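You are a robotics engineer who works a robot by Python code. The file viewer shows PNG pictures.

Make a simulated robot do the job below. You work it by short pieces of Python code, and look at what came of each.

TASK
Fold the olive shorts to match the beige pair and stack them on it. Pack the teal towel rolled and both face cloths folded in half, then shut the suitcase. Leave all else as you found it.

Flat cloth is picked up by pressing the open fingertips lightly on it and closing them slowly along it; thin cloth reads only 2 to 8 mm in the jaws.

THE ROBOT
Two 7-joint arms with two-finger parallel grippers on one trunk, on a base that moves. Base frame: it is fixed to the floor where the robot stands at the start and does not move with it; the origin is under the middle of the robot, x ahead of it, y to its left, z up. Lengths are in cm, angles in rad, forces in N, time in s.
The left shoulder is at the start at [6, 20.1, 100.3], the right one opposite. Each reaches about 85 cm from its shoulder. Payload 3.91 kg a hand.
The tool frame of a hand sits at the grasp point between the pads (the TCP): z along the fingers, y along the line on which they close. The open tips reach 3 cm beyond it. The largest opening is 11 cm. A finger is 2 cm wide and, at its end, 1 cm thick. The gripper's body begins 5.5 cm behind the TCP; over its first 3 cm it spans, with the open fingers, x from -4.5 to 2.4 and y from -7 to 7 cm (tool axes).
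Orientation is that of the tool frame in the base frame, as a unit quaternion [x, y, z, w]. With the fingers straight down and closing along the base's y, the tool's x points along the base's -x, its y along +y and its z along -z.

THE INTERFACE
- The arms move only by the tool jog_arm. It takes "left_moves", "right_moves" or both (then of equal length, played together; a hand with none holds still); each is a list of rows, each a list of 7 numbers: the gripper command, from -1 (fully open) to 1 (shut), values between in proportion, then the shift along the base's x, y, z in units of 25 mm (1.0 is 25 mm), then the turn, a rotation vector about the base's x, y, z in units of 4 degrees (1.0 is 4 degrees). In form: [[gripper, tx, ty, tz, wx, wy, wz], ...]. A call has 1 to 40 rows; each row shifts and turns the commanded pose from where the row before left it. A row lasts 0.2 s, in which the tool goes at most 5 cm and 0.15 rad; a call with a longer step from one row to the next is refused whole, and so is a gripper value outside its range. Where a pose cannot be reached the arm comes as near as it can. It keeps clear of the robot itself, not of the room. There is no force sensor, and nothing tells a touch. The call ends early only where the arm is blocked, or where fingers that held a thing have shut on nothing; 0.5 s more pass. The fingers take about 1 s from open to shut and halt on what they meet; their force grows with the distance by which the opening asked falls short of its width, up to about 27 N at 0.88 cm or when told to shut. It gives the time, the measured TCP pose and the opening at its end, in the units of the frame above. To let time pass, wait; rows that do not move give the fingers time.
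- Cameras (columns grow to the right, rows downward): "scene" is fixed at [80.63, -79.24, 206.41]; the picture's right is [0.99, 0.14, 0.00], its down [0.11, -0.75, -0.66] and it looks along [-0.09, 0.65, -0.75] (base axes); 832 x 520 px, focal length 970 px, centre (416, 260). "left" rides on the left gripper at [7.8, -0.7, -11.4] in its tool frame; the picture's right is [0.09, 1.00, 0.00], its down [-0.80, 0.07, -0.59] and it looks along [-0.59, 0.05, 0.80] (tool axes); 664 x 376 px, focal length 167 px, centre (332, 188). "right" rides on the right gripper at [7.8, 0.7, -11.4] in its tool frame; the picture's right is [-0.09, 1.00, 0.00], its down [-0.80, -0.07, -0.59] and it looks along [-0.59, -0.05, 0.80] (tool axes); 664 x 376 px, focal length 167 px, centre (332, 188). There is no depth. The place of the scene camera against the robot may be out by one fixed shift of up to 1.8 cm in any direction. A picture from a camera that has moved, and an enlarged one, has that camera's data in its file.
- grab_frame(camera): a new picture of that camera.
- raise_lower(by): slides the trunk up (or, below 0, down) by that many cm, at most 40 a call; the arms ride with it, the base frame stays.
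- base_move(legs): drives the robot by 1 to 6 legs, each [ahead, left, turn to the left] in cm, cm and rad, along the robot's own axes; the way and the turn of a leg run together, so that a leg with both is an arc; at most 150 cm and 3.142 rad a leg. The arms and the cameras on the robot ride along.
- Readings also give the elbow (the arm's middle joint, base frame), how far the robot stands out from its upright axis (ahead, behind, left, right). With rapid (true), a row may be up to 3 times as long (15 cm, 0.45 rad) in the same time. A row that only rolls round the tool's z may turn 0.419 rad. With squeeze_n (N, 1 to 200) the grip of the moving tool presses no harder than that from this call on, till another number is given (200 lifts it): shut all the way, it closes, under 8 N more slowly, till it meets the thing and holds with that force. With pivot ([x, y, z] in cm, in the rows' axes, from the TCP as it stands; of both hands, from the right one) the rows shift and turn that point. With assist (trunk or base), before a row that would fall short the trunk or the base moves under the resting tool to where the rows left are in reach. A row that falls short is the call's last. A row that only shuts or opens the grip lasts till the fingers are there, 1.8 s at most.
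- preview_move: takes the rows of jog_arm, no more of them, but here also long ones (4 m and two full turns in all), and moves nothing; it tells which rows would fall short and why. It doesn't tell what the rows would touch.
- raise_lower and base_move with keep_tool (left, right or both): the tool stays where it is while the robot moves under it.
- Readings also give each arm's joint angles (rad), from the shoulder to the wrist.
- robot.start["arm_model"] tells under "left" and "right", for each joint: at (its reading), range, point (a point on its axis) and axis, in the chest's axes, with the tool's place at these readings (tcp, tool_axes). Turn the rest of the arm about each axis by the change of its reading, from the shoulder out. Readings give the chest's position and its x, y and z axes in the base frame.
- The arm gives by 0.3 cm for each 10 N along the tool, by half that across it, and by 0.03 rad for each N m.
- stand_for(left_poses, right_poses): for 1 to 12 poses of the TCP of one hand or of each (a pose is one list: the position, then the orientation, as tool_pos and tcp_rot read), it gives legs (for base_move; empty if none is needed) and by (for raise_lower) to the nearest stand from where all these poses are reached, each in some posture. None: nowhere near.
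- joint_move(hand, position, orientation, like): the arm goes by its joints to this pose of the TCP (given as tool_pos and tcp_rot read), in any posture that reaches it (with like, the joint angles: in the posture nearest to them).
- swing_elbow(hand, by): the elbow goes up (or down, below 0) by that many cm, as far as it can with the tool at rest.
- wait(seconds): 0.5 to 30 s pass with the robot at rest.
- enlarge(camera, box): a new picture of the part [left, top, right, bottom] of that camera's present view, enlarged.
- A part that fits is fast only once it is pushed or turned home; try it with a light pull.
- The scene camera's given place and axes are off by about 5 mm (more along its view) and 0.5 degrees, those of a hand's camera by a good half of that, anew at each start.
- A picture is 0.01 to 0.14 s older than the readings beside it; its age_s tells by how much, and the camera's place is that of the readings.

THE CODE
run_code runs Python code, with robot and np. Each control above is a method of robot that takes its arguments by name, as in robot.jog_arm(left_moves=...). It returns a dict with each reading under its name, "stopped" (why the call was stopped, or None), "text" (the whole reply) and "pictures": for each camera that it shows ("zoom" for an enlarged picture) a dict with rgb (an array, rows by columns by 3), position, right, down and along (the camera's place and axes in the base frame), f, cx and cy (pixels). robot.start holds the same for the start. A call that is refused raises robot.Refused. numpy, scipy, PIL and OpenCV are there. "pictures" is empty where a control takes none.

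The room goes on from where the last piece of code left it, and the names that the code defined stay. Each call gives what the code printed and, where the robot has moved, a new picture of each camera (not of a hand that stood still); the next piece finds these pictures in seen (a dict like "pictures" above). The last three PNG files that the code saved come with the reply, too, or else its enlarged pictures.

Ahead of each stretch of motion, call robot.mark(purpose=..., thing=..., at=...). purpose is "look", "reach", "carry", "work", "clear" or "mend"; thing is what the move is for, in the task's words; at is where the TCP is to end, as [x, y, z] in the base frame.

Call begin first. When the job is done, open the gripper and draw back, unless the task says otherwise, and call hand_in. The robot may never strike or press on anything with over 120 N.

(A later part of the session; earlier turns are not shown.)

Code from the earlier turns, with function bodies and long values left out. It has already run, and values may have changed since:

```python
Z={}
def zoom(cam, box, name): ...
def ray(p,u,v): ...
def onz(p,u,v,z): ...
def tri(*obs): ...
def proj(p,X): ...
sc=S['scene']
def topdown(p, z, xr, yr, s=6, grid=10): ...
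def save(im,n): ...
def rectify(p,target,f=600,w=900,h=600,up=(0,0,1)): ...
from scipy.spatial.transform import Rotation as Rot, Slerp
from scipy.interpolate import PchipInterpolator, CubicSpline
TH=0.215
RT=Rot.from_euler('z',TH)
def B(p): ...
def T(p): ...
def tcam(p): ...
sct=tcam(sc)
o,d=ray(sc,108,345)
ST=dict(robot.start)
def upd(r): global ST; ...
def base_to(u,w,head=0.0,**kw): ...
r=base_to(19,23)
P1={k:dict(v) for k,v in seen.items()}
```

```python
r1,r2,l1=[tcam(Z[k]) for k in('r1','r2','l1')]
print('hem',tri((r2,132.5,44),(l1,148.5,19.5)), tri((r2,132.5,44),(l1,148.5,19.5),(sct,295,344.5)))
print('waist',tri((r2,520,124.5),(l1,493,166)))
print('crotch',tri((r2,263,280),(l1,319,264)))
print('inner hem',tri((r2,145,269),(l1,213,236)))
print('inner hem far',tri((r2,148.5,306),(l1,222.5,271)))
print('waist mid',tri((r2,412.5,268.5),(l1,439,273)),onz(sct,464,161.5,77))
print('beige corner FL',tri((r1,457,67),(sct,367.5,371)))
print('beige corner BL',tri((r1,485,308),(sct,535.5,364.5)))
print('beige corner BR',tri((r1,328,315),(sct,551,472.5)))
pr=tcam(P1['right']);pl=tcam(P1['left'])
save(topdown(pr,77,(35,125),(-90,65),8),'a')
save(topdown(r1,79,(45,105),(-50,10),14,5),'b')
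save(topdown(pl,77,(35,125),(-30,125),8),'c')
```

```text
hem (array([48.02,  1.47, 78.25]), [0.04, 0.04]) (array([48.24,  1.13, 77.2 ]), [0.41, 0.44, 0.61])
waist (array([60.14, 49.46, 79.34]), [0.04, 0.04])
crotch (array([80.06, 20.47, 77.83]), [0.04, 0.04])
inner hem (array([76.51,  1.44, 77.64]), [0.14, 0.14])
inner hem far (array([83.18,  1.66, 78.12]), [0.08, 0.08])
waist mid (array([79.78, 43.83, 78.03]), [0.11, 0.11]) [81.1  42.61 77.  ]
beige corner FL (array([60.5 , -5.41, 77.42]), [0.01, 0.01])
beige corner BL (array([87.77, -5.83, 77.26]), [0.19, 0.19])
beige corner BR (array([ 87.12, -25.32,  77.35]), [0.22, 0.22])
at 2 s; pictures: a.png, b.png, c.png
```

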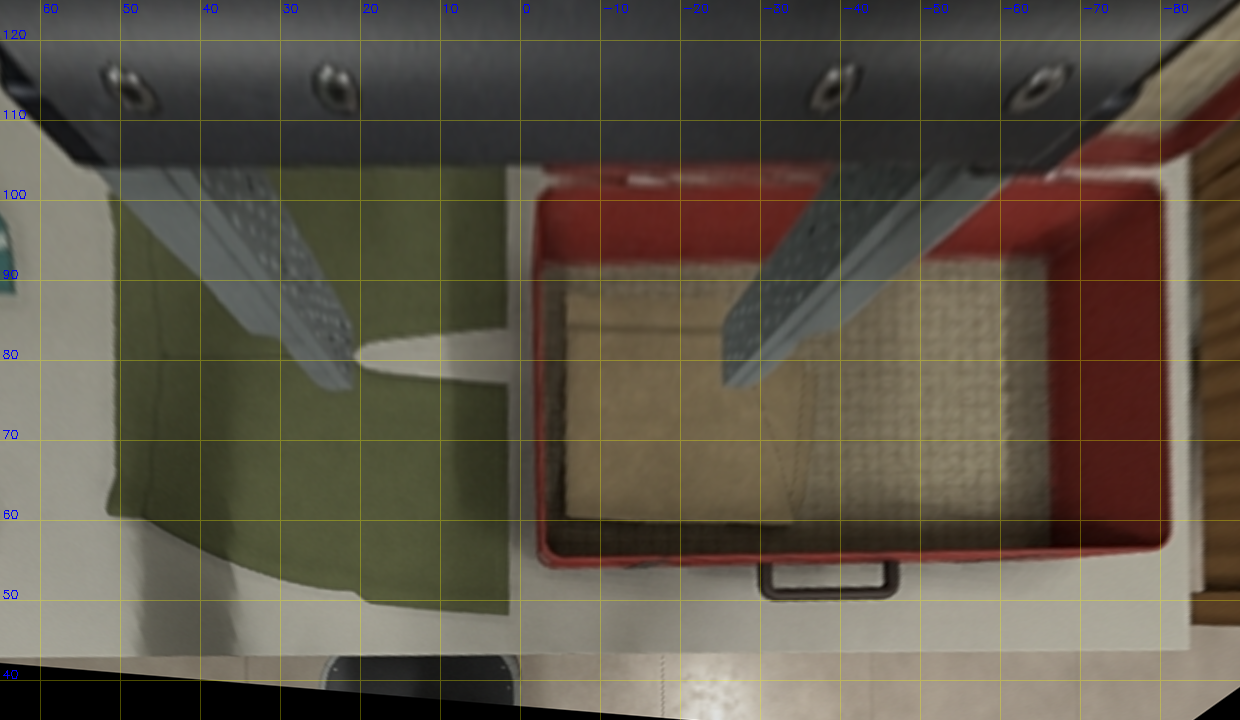

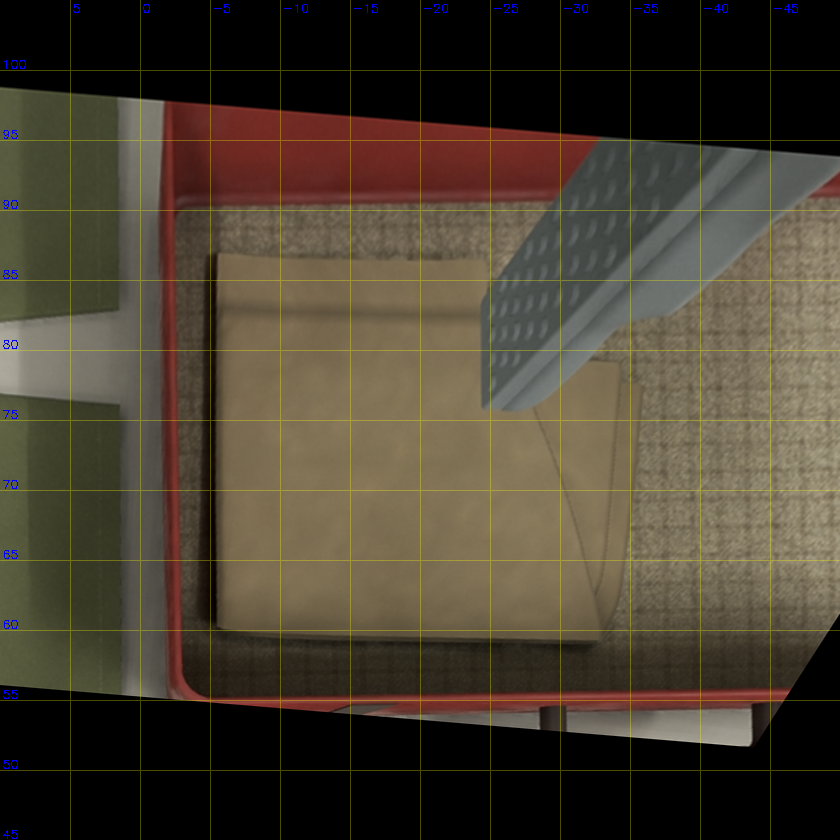

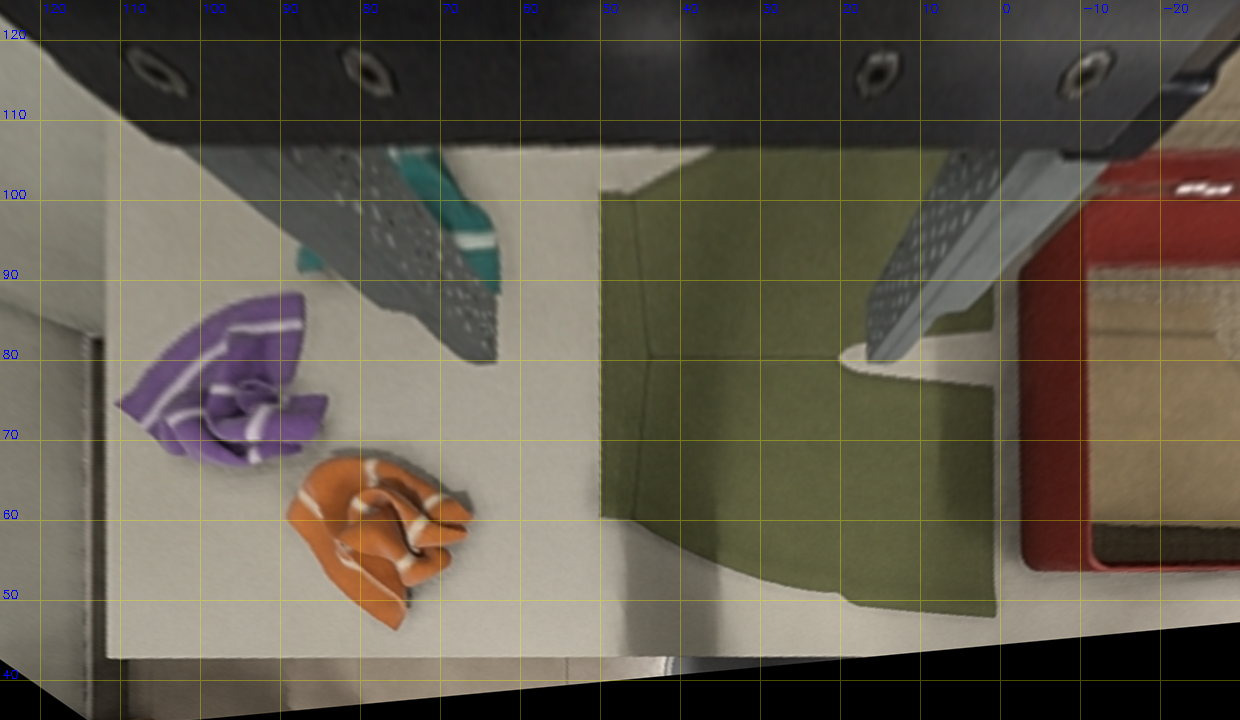

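```python
R0=Rot.from_quat([0,1,0,0])
def ori(yaw=0,fwd=0,left=0):
    # table-frame orientation: fingers down, yawed; then tilted so that fingers point forward (+u) / left (+w), degrees
    v=np.radians([left,-fwd,0.0])
    return Rot.from_rotvec(v)*Rot.from_euler('z',yaw,degrees=True)*R0
def meas(h):
    return T(ST[h+'_tool_pos']), RT.inv()*Rot.from_quat(ST[h+'_tcp_rot'])
GW={'left':11.0,'right':11.0}
CMD={}
def gval(w): return float(np.clip(1-2*w/11.0,-1,1))
def tip2tcp(tip,R): return np.array(tip,float)-3*R.apply([0,0,1])
def sample(h,wps,start=None):
    # wps: list of (t,pos,R,width); None keeps the last. width changes linearly between knots
    p0,Rs0=start if start else meas(h)
    ts=[0];ps=[p0];Rs=[Rs0];gs=[GW[h]]
    for t,p,R,g in wps:
        ts.append(t);ps.append(ps[-1] if p is None else np.array(p,float));Rs.append(Rs[-1] if R is None else R);gs.append(gs[-1] if g is None else g)
    ts=np.array(ts);ps=np.array(ps);n=int(round(ts[-1]/0.2));tt=np.minimum(np.arange(n+1)*0.2,ts[-1])
    from scipy.interpolate import CubicHermiteSpline
    def herm(y):
        d=PchipInterpolator(ts,y).derivative()(ts) if len(ts)>2 else np.zeros_like(y)
        d[0]=0;d[-1]=0
        return CubicHermiteSpline(ts,y,d)(tt)
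    P=herm(ps)
    ang=np.concatenate([[0],np.cumsum([(Rs[i+1]*Rs[i].inv()).magnitude()+1e-6 for i in range(len(Rs)-1)])])
    a=np.clip(herm(ang),0,ang[-1])
    RR=Slerp(ang,Rot.concatenate(Rs))(a)
    G=np.interp(tt,ts,gs)
    return P,RR,G
def rows_of(P,RR,G):
    rows=[]
    for i in range(1,len(P)):
        d=B(P[i]-P[i-1])/2.5; w=B((RR[i]*RR[i-1].inv()).as_rotvec())/np.radians(4)
        rows.append([gval(G[i])]+[float(x) for x in d]+[float(x) for x in w])
    return rows
def desc(R):
    z=R.apply([0,0,1]);y=R.apply([0,1,0]);return 'z%s y%s'%(z.round(2),y.round(2))
def move(left=None,right=None,preview=False,fromcmd=False,quiet=False,**kw):
    args={};ends={}
    for h,w in(('left',left),('right',right)):
        if w is None: continue
        P,RR,G=sample(h,w,CMD.get(h) if fromcmd else None)
        args[h+'_moves']=rows_of(P,RR,G);ends[h]=(P[-1],RR[-1],G[-1])
    n=max(len(v) for v in args.values())
    for k,v in args.items():
        while len(v)<n: v.append([v[-1][0],0,0,0,0,0,0])
    mx=max(np.linalg.norm(r[1:4])*2.5 for v in args.values() for r in v); mr=max(np.linalg.norm(r[4:])*np.radians(4) for v in args.values() for r in v)
    if preview:
        print('rows',n,'max step',round(mx,2),round(mr,3)); r=robot.preview_move(**args); print(r['text']); return r
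    for i in range(0,n,40):
        r=upd(robot.jog_arm(**{k:v[i:i+40] for k,v in args.items()},**kw))
        if r['stopped']: break
    for h,(p,R,g) in ends.items():
        CMD[h]=(p,R);GW[h]=g
        m,Rm=meas(h)
        if not quiet: print(h,'at',m,'err',m-p,'rot err',np.degrees((Rm*R.inv()).as_rotvec()).round(1),'width',ST[h+'_gripper_width'],'q',np.round(ST[h+'_joint angles'],2))
    if r['stopped']: print('STOPPED',r['stopped'],r['text'])
    return r
L=[(3.4,[63.2,46.5,87],ori(90),5.0)]
Rr=[(3.4,[51.6,5.0,87],ori(-90),5.0)]
move(L,Rr,preview=True)
```

```text
rows 17 max step 3.36 0.139
every row is in reach
at 2 s; pictures: scene
```

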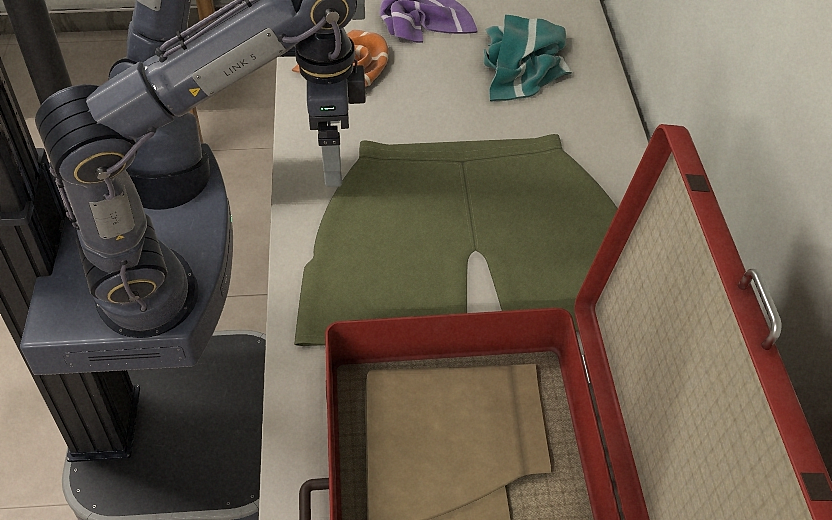

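```python
robot.mark(purpose='reach',thing='olive shorts',at=B([51.6,5,80]).tolist())
r=move(L,Rr)
zoom('right',[232,60,432,200],'r3');zoom('left',[232,60,432,200],'l3');zoom('scene',[260,90,420,350],'s3')
```

```text
left at [63.16 46.67 87.02] err [-0.04  0.17  0.02] rot err [-0.  -0.  -0.1] width 4.99 q [-0.26  0.51 -0.36  1.86 -0.25  0.79  1.68]
right at [51.65  5.14 87.03] err [0.05 0.14 0.03] rot err [ 0.   0.3 -0.1] width 5.01 q [-0.26  0.3  -0.1   2.27 -0.5   0.7   2.15]
at 6 s; pictures: scene, right, left, r3.png, l3.png, s3.png
```

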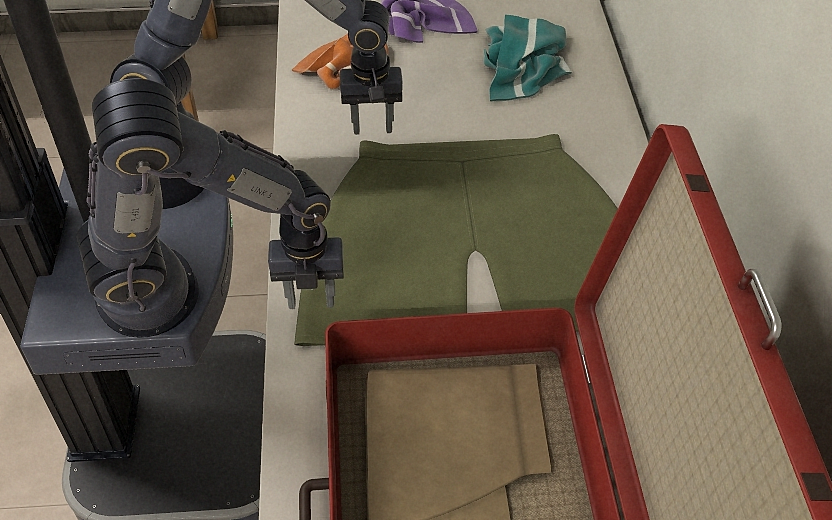

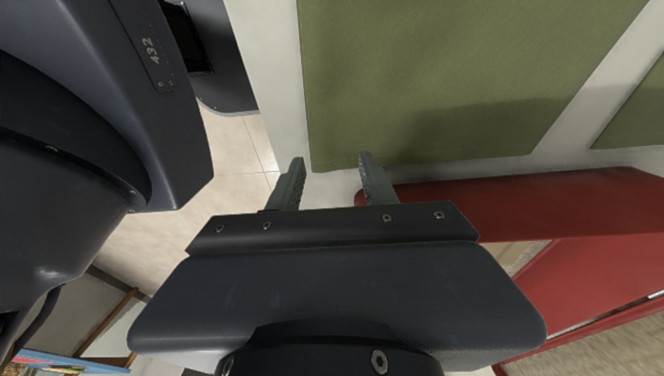

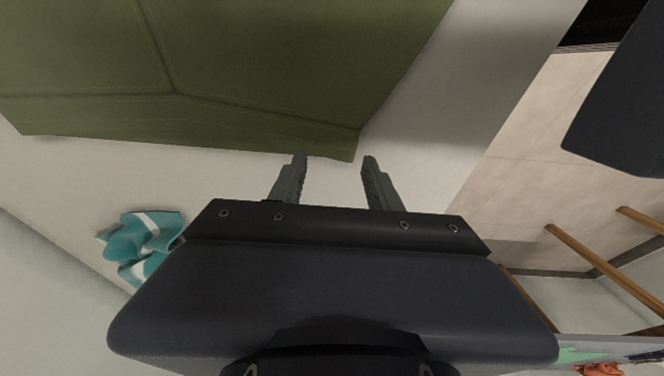

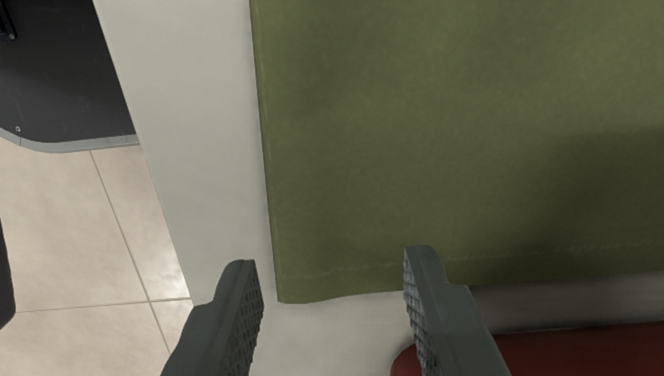

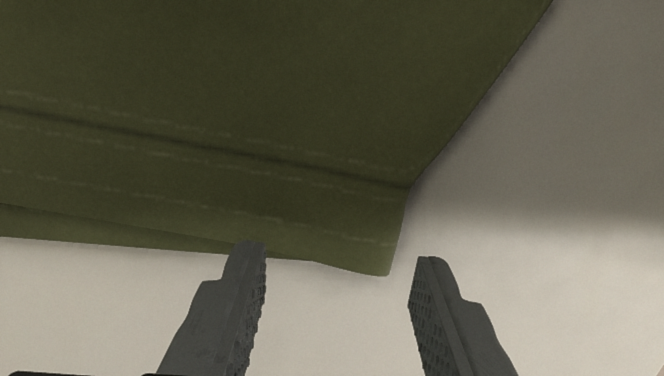

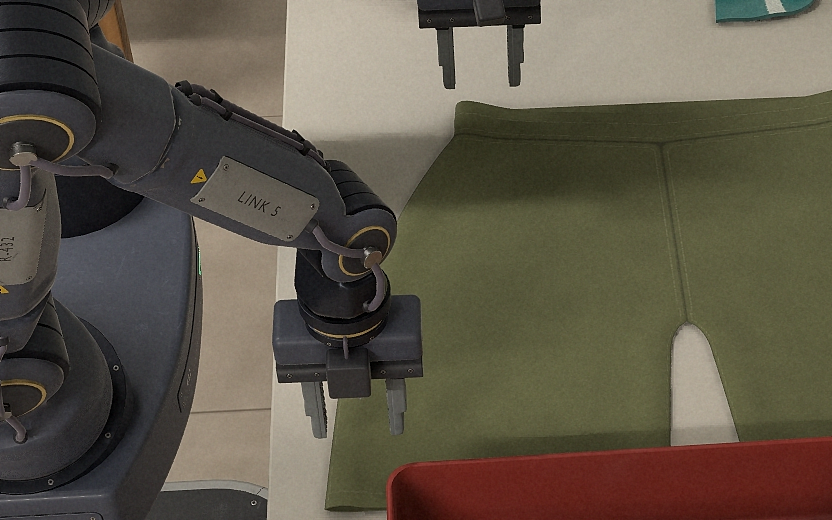

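```python
r3,l3,s3=[tcam(Z[k]) for k in('r3','l3','s3')]
P2={k:tcam(v) for k,v in seen.items() if k in('left','right')}
CAL=[]  # (point table frame, u,v in full scene)
def tofull(z,u,v): return ((u-z['cx'])*sc['f']/z['f']+416,(v-z['cy'])*sc['f']/z['f']+260)
pL,_=meas('left');pR,_=meas('right')
for X,uv in ((pL+[-3,-0.85,-3],(449,88)),(pL+[3,-0.85,-3],(516,86.5)),(pR+[-3,-0.85,-3],(320,438)),(pR+[3,-0.85,-3],(396,433.5))):
    CAL.append((X,*tofull(s3,*uv)))
z1=dict(f=sc['f']*520/110); 
CAL.append((T([42.47,13.57-6.5,120.38]),)+(230+(380-416)*110/520,135+(436-260)*110/520))
CAL.append((T([38.14,-23.05-6.5,121.3]),)+(80+(384-416)*110/520,365+(447-260)*110/520))
for X,u,v in CAL: print(X,np.array([u,v])-proj(sct,X))
from scipy.optimize import least_squares
def adj(p,x):
    q=dict(p);R=Rot.from_rotvec(x[3:])
    q['position']=p['position']+x[:3]
    for k in('right','down','along'):q[k]=R.apply(p[k])
    return q
def fitcal():
    global SX
    def res(x):
        q=adj(sct,x)
        return np.concatenate([(proj(q,X)-[u,v])/0.7 for X,u,v in CAL]+[x[:3]/1.2,x[3:]/0.008])
    SX=least_squares(res,np.zeros(6)).x;print('SX',SX[:3],np.degrees(SX[3:]),res(SX)[:-6]*0.7)
fitcal()
def scam(p): return adj(tcam(p),SX)
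scc=scam(sc)
print('hem',tri((r3,279,302),(r2,132.5,44),(l1,148.5,19.5)),tri((r3,279,302),(scc,295,344.5)))
print('inner hem',tri((P2['right'],532,152),(r2,145,269),(l1,213,236)))
print('inner hem far',tri((P2['right'],590,148.5),(r2,148.5,306),(l1,222.5,271)))
print('waist',tri((l3,388,276),(r2,520,124.5),(l1,493,166)),tri((l3,388,276),(scc,360,141)))
print('waist mid',tri((P2['left'],174,91),(r2,412.5,268.5),(l1,439,273)),tri((P2['left'],174,91),(scc,464,161.5)))
print('crotch',tri((scc,475.5,250),(r2,263,280),(l1,319,264)))
print('table edge',[onz(r3,u,v,z) for u,v in((93,0),(190,298)) for z in (76,77,78)],[onz(scc,270,250,z) for z in (76,77,78)])
```

```text
[60.16 45.82 84.02] [2.62 5.8 ]
[66.16 45.82 84.02] [4.55 6.55]
[48.65  4.29 84.03] [1.88 6.76]
[54.65  4.29 84.03] [2.6  6.59]
[ 43.    -2.15 120.38] [4.73 5.19]
[ 30.96 -37.01 121.3 ] [-4.96  6.31]
SX [-0.24  1.3  -1.14] [ 0.36 -0.49  0.65] [ 1.73  0.11  0.08 -0.22 -0.53  0.01 -0.81  0.67 -2.1  -0.74  1.55  0.21]
hem (array([48.16,  1.4 , 78.4 ]), [0.33, 0.11, 0.22]) (array([48.63,  1.31, 78.61]), [0.18, 0.18])
inner hem (array([76.31,  1.73, 78.47]), [0.34, 0.32, 0.31])
inner hem far (array([82.95,  1.83, 78.71]), [0.19, 0.19, 0.21])
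waist (array([60.17, 49.3 , 79.14]), [0.45, 0.27, 0.21]) (array([60.43, 48.3 , 80.1 ]), [0.01, 0.01])
waist mid (array([79.26, 43.02, 79.16]), [0.64, 0.05, 0.67]) (array([79.94, 42.6 , 78.78]), [0.26, 0.26])
crotch (array([80.01, 20.51, 78.09]), [0.16, 0.12, 0.1])
table edge [array([42.81, 14.24, 76.  ]), array([43.23, 14.18, 77.  ]), array([43.66, 14.13, 78.  ]), array([42.83,  0.48, 76.  ]), array([43.26,  1.04, 77.  ]), array([43.69,  1.6 , 78.  ])] [array([43.62, 24.52, 76.  ]), array([43.76, 23.61, 77.  ]), array([43.9 , 22.69, 78.  ])]
at 6 s; pictures: none, as the robot has not moved
```

```python
CAL[-1]=(CAL[-1][0],CAL[-1][1]+8,CAL[-1][2]);fitcal();scc=scam(sc)
r=move([(1.4,[63.2,46.3,81.0],ori(90),5.0)],[(1.4,[51.5,4.8,81.0],ori(-90),5.0)])
print(ST['chest position'])
zoom('right',[262,110,402,190],'r3');zoom('left',[262,110,402,190],'l3');zoom('scene',[260,90,420,350],'s3')
```

```text
SX [-0.89  0.63 -0.33] [ 0.31 -0.43  0.25] [ 0.76  0.29 -1.08 -0.2   0.58 -0.42  0.04  0.03 -0.09  0.26 -0.18 -0.02]
left at [63.23 46.28 81.27] err [ 0.03 -0.02  0.27] rot err [-0.  -0.2 -0.1] width 4.99 q [-0.21  0.65 -0.36  1.89 -0.23  0.62  1.68]
right at [51.46  4.8  81.23] err [-0.04  0.    0.23] rot err [-0.1 -0.2 -0.1] width 5.01 q [-0.26  0.49 -0.2   2.32 -0.63  0.45  2.25]
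[13.9, 26.41, 100.34]
at 8 s; pictures: scene, right, left, r3.png, l3.png, s3.png
```

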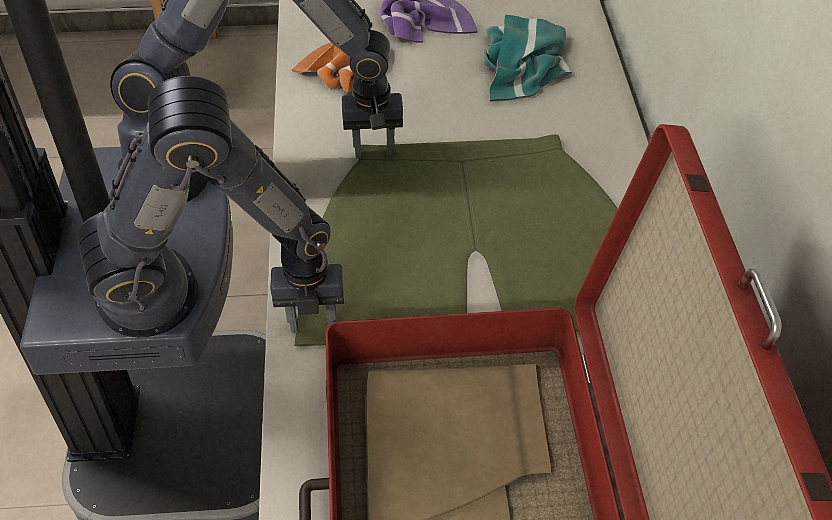

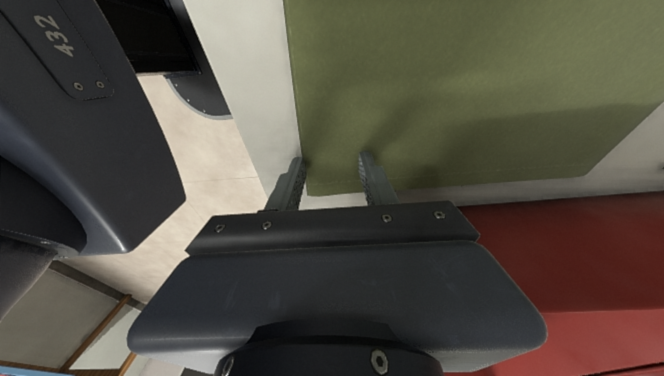

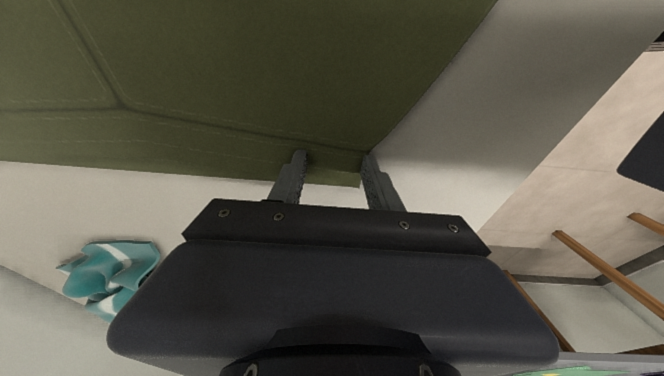

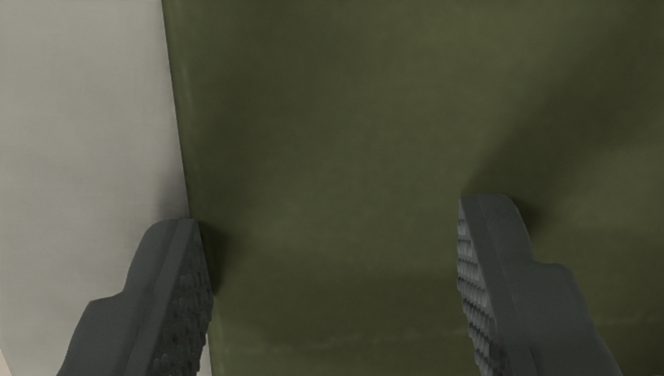

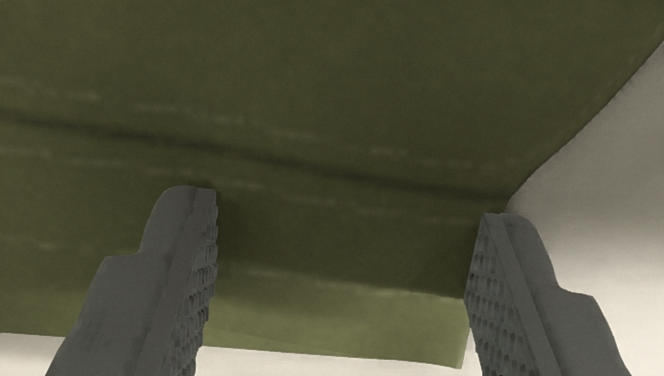

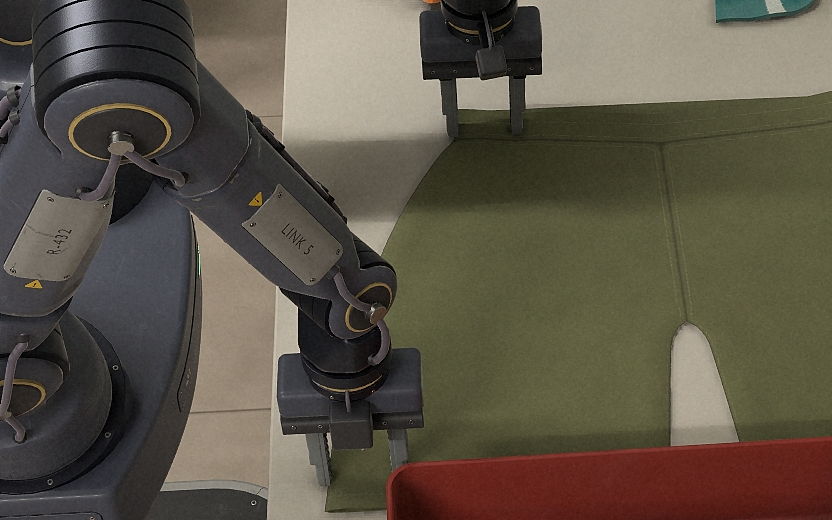

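```python
ZT=78.0
robot.mark(purpose='work',thing='olive shorts',at=B([53.3,4.8,81]).tolist())
r=move([(1.6,[64.6,46.3,81.0],None,1.5),(1.8,[64.8,46.3,81.0],None,0),(2.4,None,None,0)],[(1.6,[52.9,4.8,81.0],None,1.5),(1.8,[53.1,4.8,81.0],None,0),(2.4,None,None,0)],fromcmd=True)
zoom('right',[262,110,402,190],'r3');zoom('left',[262,110,402,190],'l3');zoom('scene',[260,90,420,350],'s3')
```

```text
left at [64.81 46.16 81.29] err [ 0.01 -0.14  0.29] rot err [ 0.1 -0.2  0. ] width 0.7 q [-0.21  0.68 -0.35  1.83 -0.22  0.65  1.68]
right at [53.02  4.81 81.24] err [-0.08  0.01  0.24] rot err [-0.  -0.3  0. ] width 0.7 q [-0.24  0.51 -0.18  2.26 -0.61  0.48  2.21]
at 16 s; pictures: scene, right, left, r3.png, l3.png, s3.png
```

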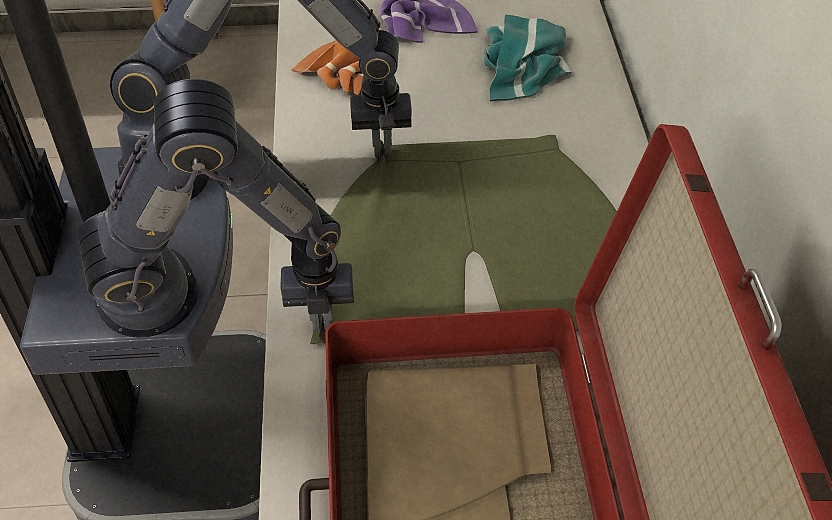

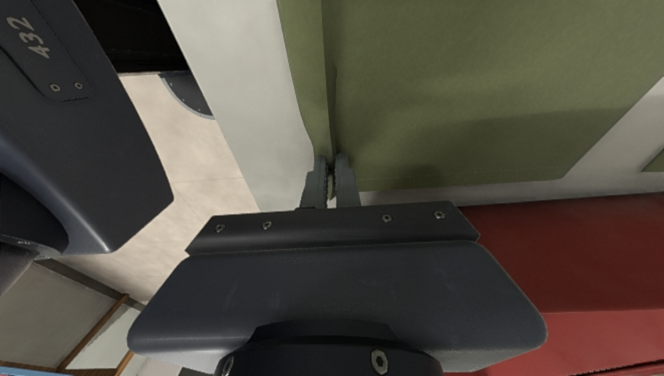

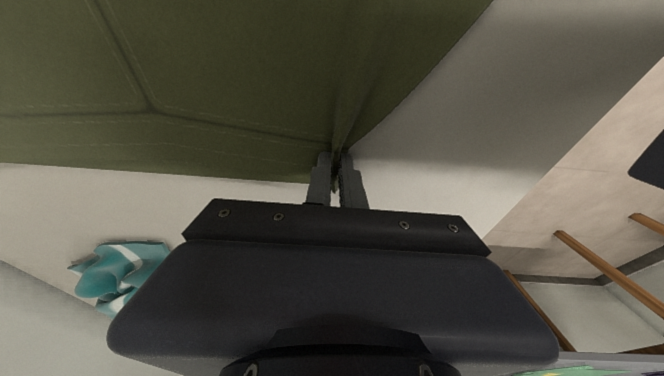

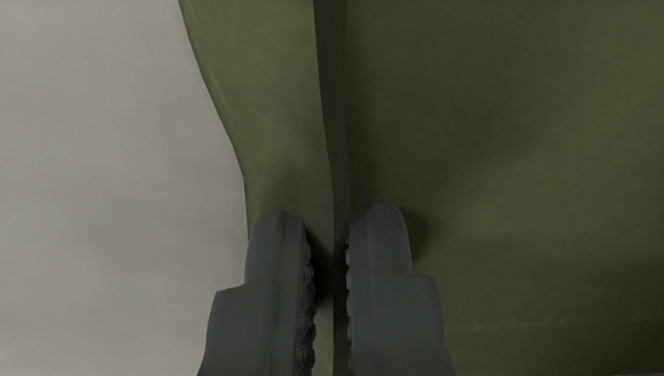

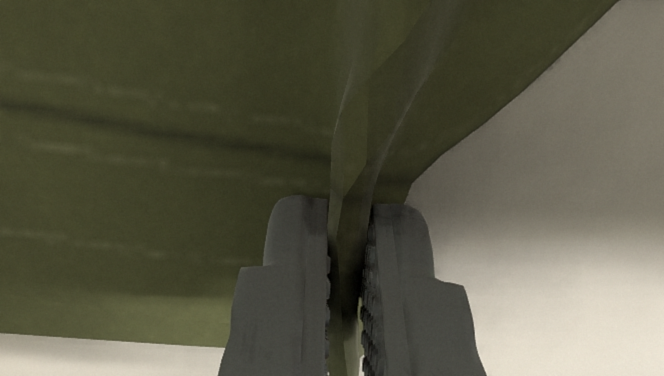

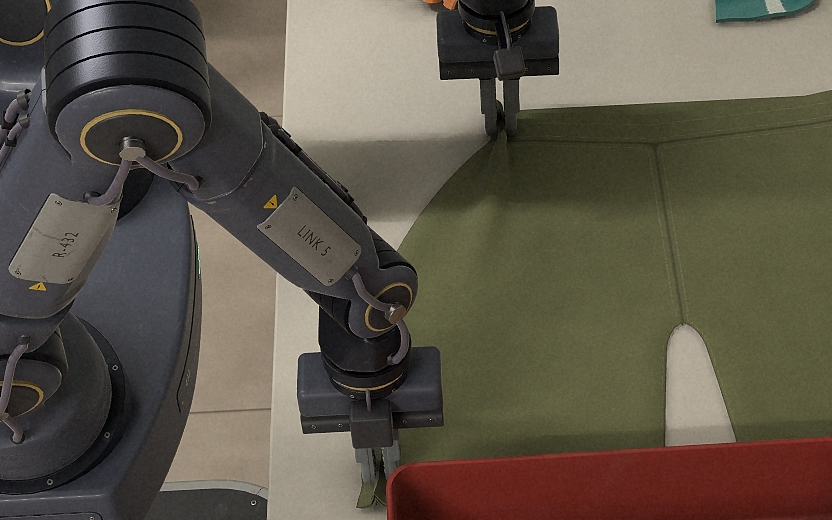

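```python
robot.mark(purpose='work',thing='olive shorts',at=B([52.5,6.3,108]).tolist())
L=[(1.0,[62.9,46.7,83.0],None,None),(1.8,[59.8,47.2,88.5],None,None),(3.0,[57.2,47.7,97.4],None,None)]
Rr=[(1.0,[52.9,5.3,88.5],None,None),(1.8,[52.6,5.8,97.5],None,None),(3.0,[52.5,6.3,108],None,None)]
r=move(L,Rr,fromcmd=True)
zoom('scene',[260,40,660,350],'s3')
save(topdown(scam(robot.grab_frame(camera='scene')['pictures']['scene']),78.3,(35,125),(-30,115),8),'a')
```

```text
left at [57.21 47.59 97.39] err [ 0.01 -0.11 -0.01] rot err [ 0.1 -0.2  0. ] width 0.67 q [-0.43  0.16 -0.4   1.94 -0.33  1.08  1.75]
right at [ 52.53   6.31 107.99] err [ 0.03  0.01 -0.01] rot err [-0.2 -0.3  0.2] width 0.69 q [-0.42  0.    0.03  1.84 -0.32  1.45  2.08]
at 20 s; pictures: scene, right, left, s3.png, a.png
```

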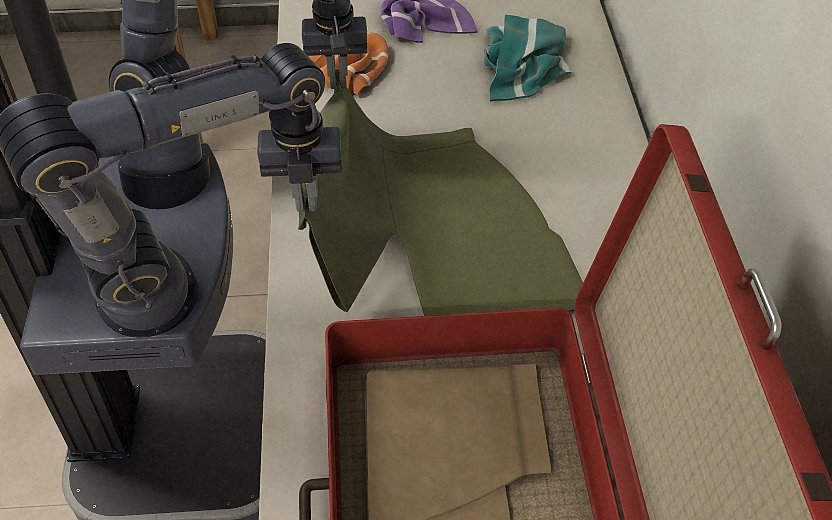

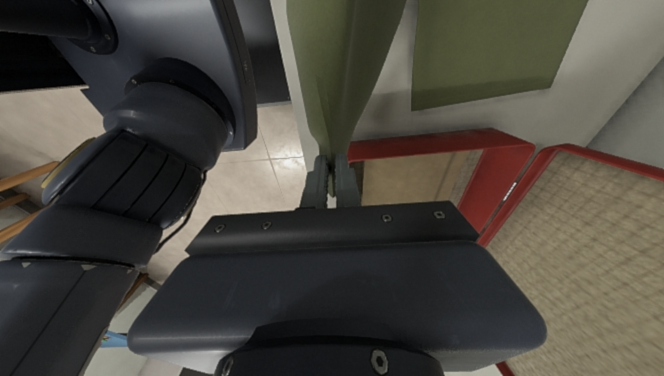

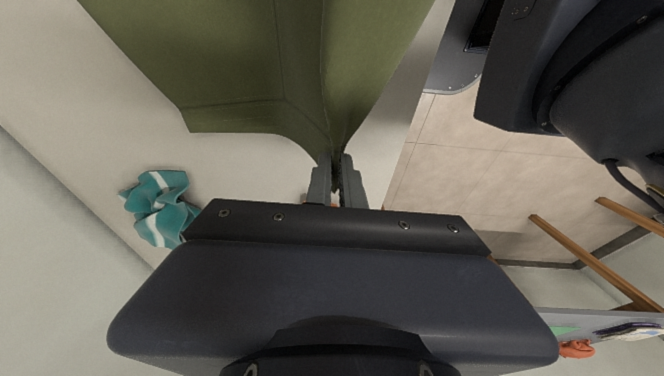

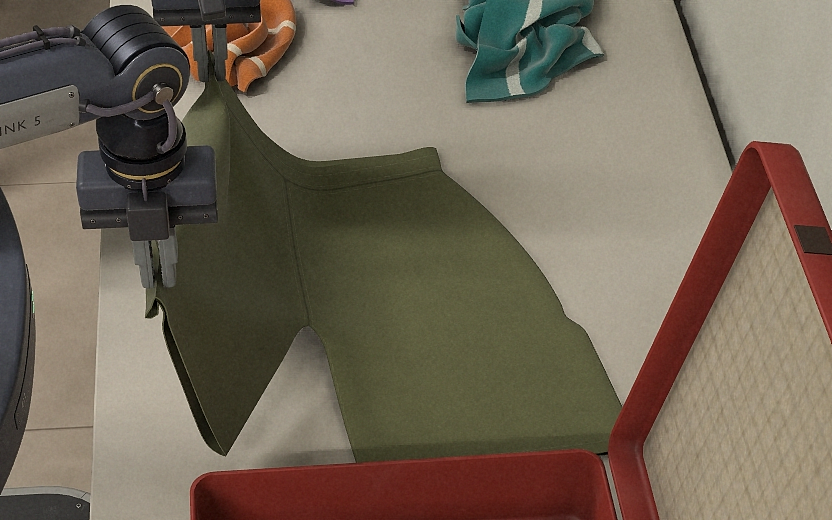

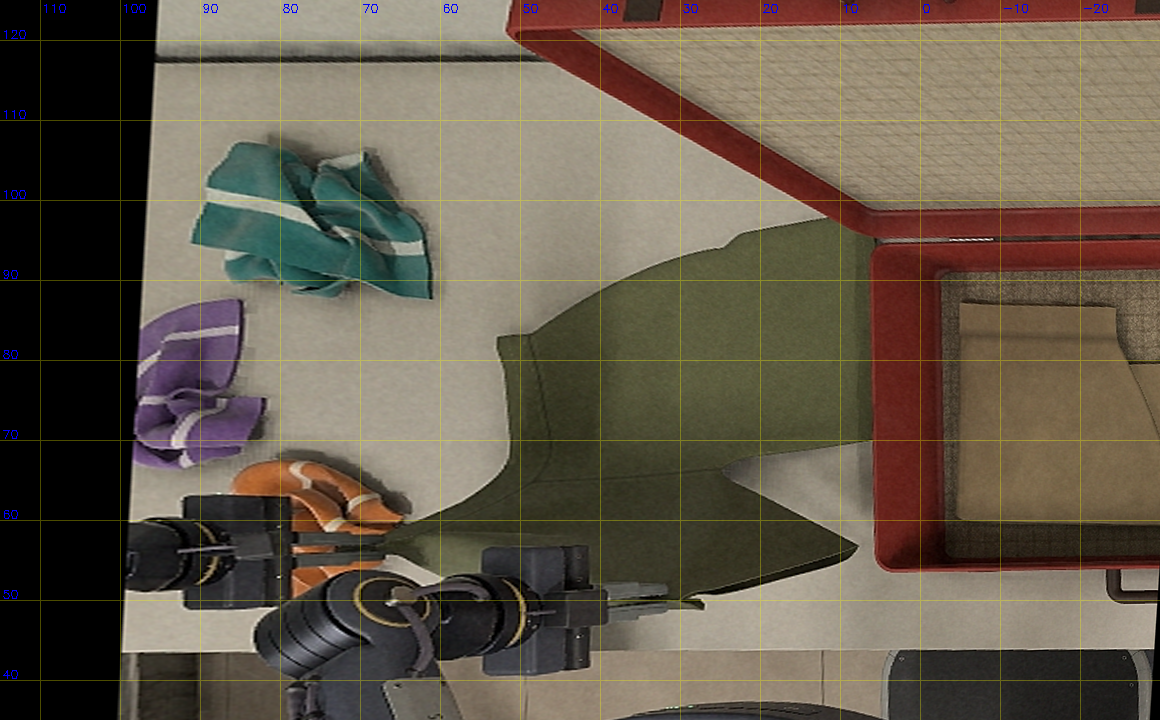

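```python
pr=tcam(seen['right']);pl=tcam(seen['left'])
print('far hem inner',onz(pr,412,111,78.3),'outer',onz(pr,550,88,78.5))
print('far waistband low corner',onz(pl,180,107,78.8),onz(scam(Z['s3']),443,169,78.8))
print('orig',onz(scc,561.5,148,78.8),onz(scc,360,156.5,78.8))
print('chest corner',tri((scc,193,367),(P2['right'],214,175)),tri((scc,192,342),(P2['right'],177,210)))
```

```text
far hem inner [70.77  4.02 78.3 ] outer [99.    6.16 78.5 ]
far waistband low corner [82.32 47.65 78.8 ] [83.36 48.5  78.8 ]
orig [99.78 45.41 78.8 ] [60.48 45.32 78.8 ]
chest corner (array([31.66,  0.2 , 75.21]), [0.06, 0.06]) (array([32.33, -0.07, 83.13]), [0.73, 0.73])
at 20 s; pictures: none, as the robot has not moved
```

```python
def W(t,tip,R,g=None): return (t,tip2tcp(tip,R),R,g)
def foldplan(tr,tl):
    L=[W(1.0,[63.5,47.8,ZT+13.6],ori(92,0)),W(2.0,[70.5,48.2,ZT+9.3],ori(94,tl/2)),W(2.8,[75.0,48.5,ZT+4.2],ori(95.5,tl)),W(3.6,[76.7,48.6,ZT+1.2],ori(95.5,tl))]
    Rr=[W(1.0,[66,6.9,ZT+24.5],ori(-88,0)),W(2.0,[80.5,7.9,ZT+16.5],ori(-86,tr*0.6)),W(2.8,[89.5,8.7,ZT+6.5],ori(-84.5,tr)),W(3.6,[92.3,8.9,ZT+1.3],ori(-84.5,tr))]
    return L,Rr
for tr in (10,16,22):
    L,Rr=foldplan(tr,0);move(L,Rr,preview=True)
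```

```text
rows 18 max step 3.78 0.026
every row is in reach
rows 18 max step 3.76 0.041
every row is in reach
rows 18 max step 3.75 0.058
every row is in reach
at 20 s; pictures: scene
```

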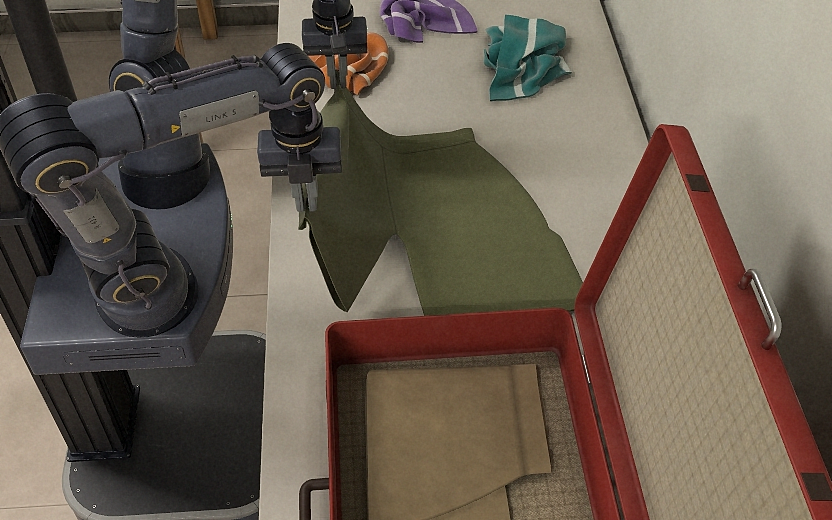

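```python
L,Rr=foldplan(15,0)
robot.mark(purpose='work',thing='olive shorts',at=B(Rr[-1][1]).tolist())
r=move(L,Rr,fromcmd=True)
def look(box=None,z=78.5,xr=(40,120),yr=(-10,100),s=9,name='a'):
    p=scam(robot.grab_frame(camera='scene')['pictures']['scene'] if box is None else zoom('scene',box,'s3'))
    save(topdown(p,z,xr,yr,s),name); return p
zoom('right',[232,60,432,200],'r3');zoom('left',[232,60,432,200],'l3')
p=look([340,60,660,330],xr=(55,110),yr=(0,65),s=14)
```

```text
left at [76.77 48.56 82.27] err [ 0.07 -0.04  0.07] rot err [-0.2  0.   0.2] width 0.69 q [-0.12  0.9  -0.35  1.3  -0.09  0.94  1.62]
right at [91.55  8.87 82.27] err [ 0.03 -0.03  0.07] rot err [-0.3 -0.1  0.1] width 0.7 q [-0.12  1.24 -0.04  0.7  -0.39  0.99  1.72]
at 24 s; pictures: scene, right, left, l3.png, s3.png, a.png
```

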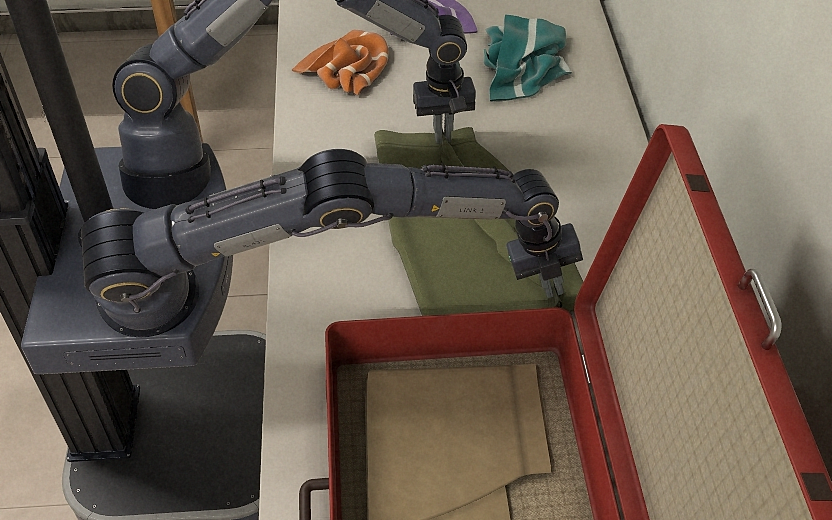

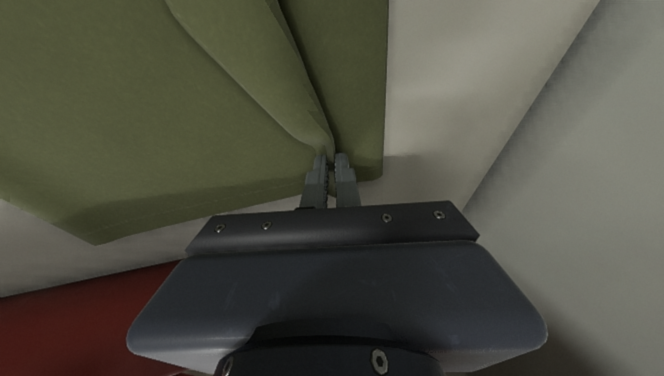

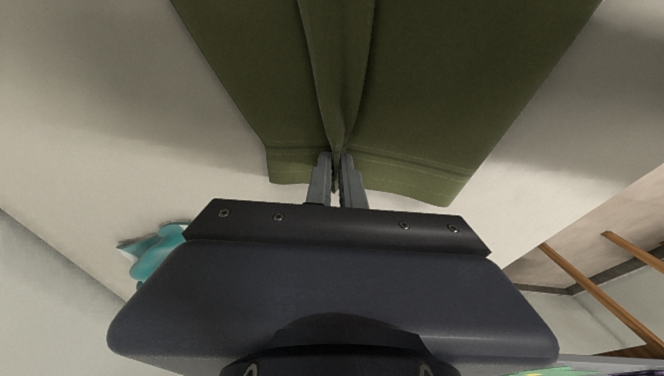

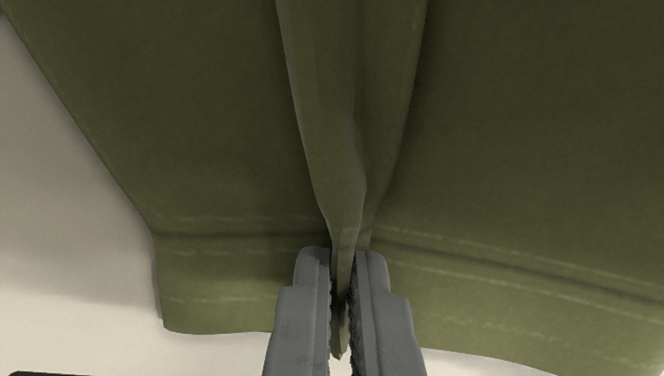

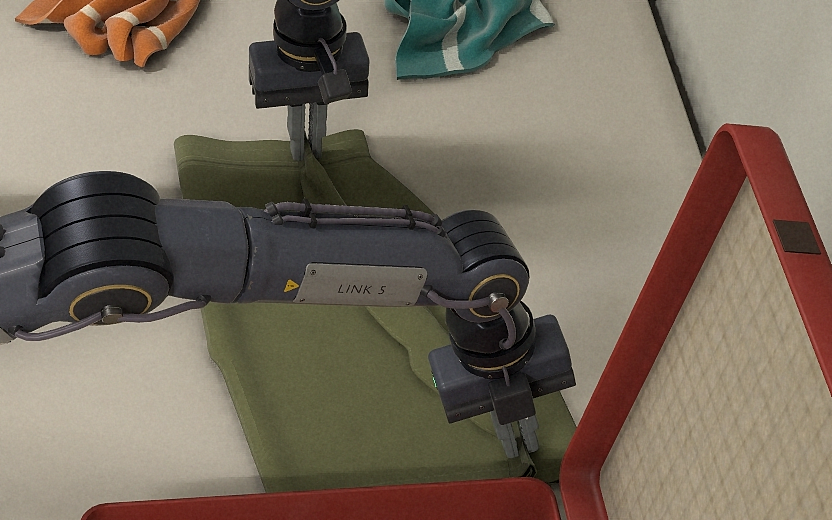

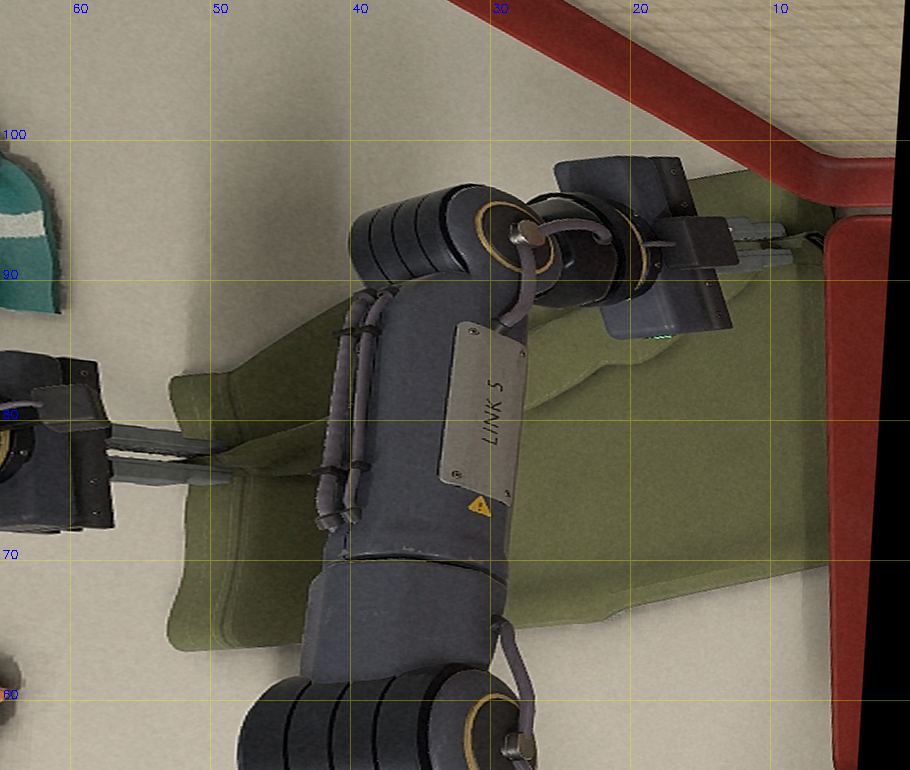

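```python
robot.mark(purpose='clear',thing='olive shorts',at=B([97,9.5,86]).tolist())
L=[W(0.8,[76.7,48.6,ZT+1.4],ori(95.5,0),4.5)]
Rr=[W(0.8,[92.3,8.9,ZT+2.0],ori(-84.5,15),4.5)]
r=move(L,Rr,fromcmd=True)
zoom('right',[182,20,482,200],'r3');zoom('left',[182,20,482,200],'l3')
```

```text
left at [76.75 48.55 82.37] err [ 0.05 -0.05 -0.03] rot err [-0.2  0.2  0.2] width 4.5 q [-0.12  0.9  -0.35  1.3  -0.09  0.95  1.62]
right at [91.59  8.85 82.89] err [ 0.06 -0.05 -0.01] rot err [-0.2 -0.   0.1] width 4.51 q [-0.12  1.23 -0.04  0.69 -0.39  1.01  1.71]
at 25 s; pictures: scene, right, left, r3.png, l3.png
```

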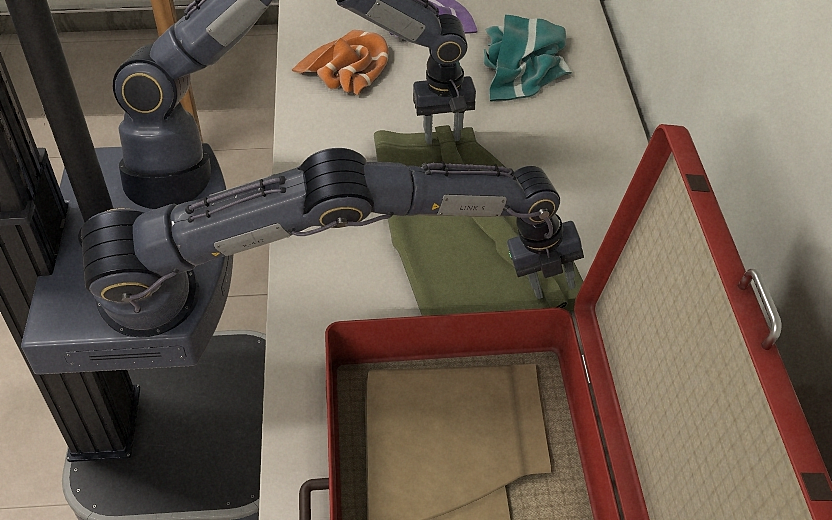

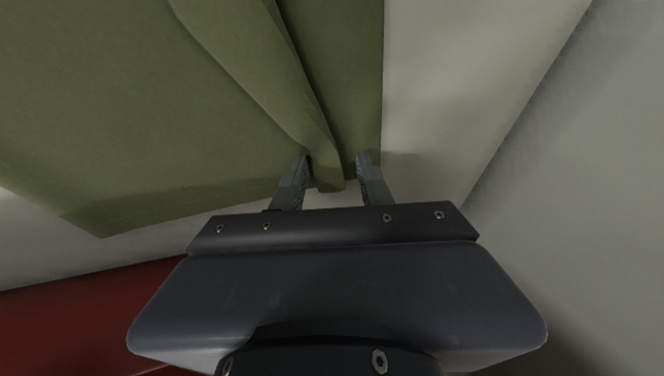

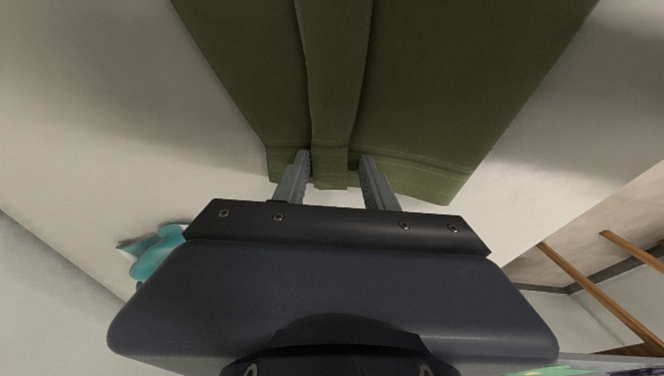

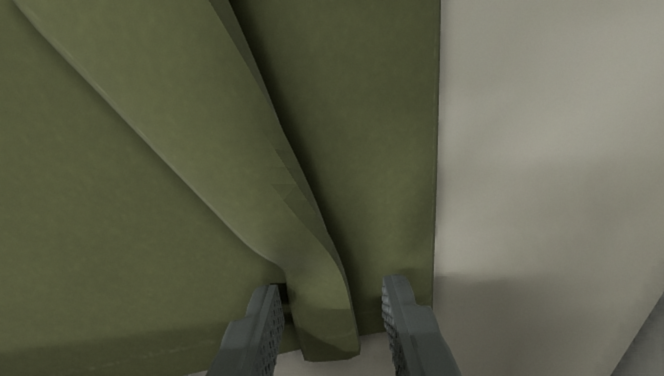

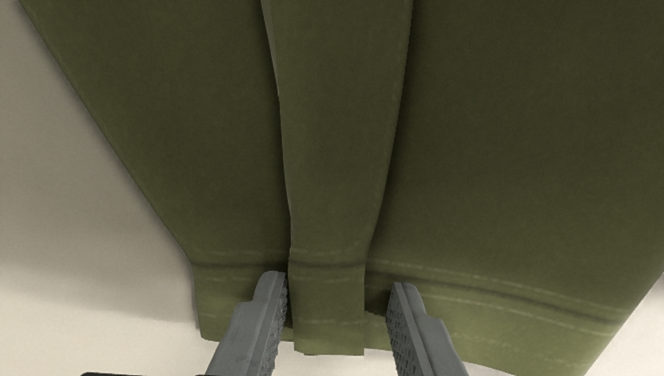

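```python
def WF(t,pt,R,g):
    # pt: inner tip edge of the finger nearer the robot (-u side)
    y=R.apply([0,1,0]); y=y if y[0]>0 else -y
    return W(t,np.array(pt)+y*g/2,R,g)
L=[WF(0.6,[75.5,48.4,ZT+1.1],ori(95.5,0),4.5),WF(2.2,[82.5,48.4,ZT+1.1],ori(95.5,6),4.5)]
Rr=[WF(0.6,[91.0,9.0,ZT+1.25],ori(-84.5,18),4.5),WF(2.2,[98.0,9.8,ZT+1.5],ori(-84.5,36),4.5)]
move(L,Rr,preview=True)
robot.mark(purpose='work',thing='olive shorts',at=B(Rr[-1][1]).tolist())
r=move(L,Rr,fromcmd=True)
zoom('right',[182,20,482,200],'r3');zoom('left',[182,20,482,200],'l3')
```

```text
rows 11 max step 1.15 0.054
every row is in reach
left at [84.46 48.58 82.23] err [ 0.05 -0.04 -0.09] rot err [ 0.1 -0.   0.4] width 4.51 q [-0.08  1.05 -0.33  0.98 -0.06  0.99  1.61]
right at [98.02 10.03 83.21] err [-0.03  0.01 -0.03] rot err [-0.1 -0.1  0.1] width 4.51 q [-0.14  1.27 -0.1   0.71 -0.5   0.6   1.84]
at 28 s; pictures: scene, right, left, r3.png, l3.png
```

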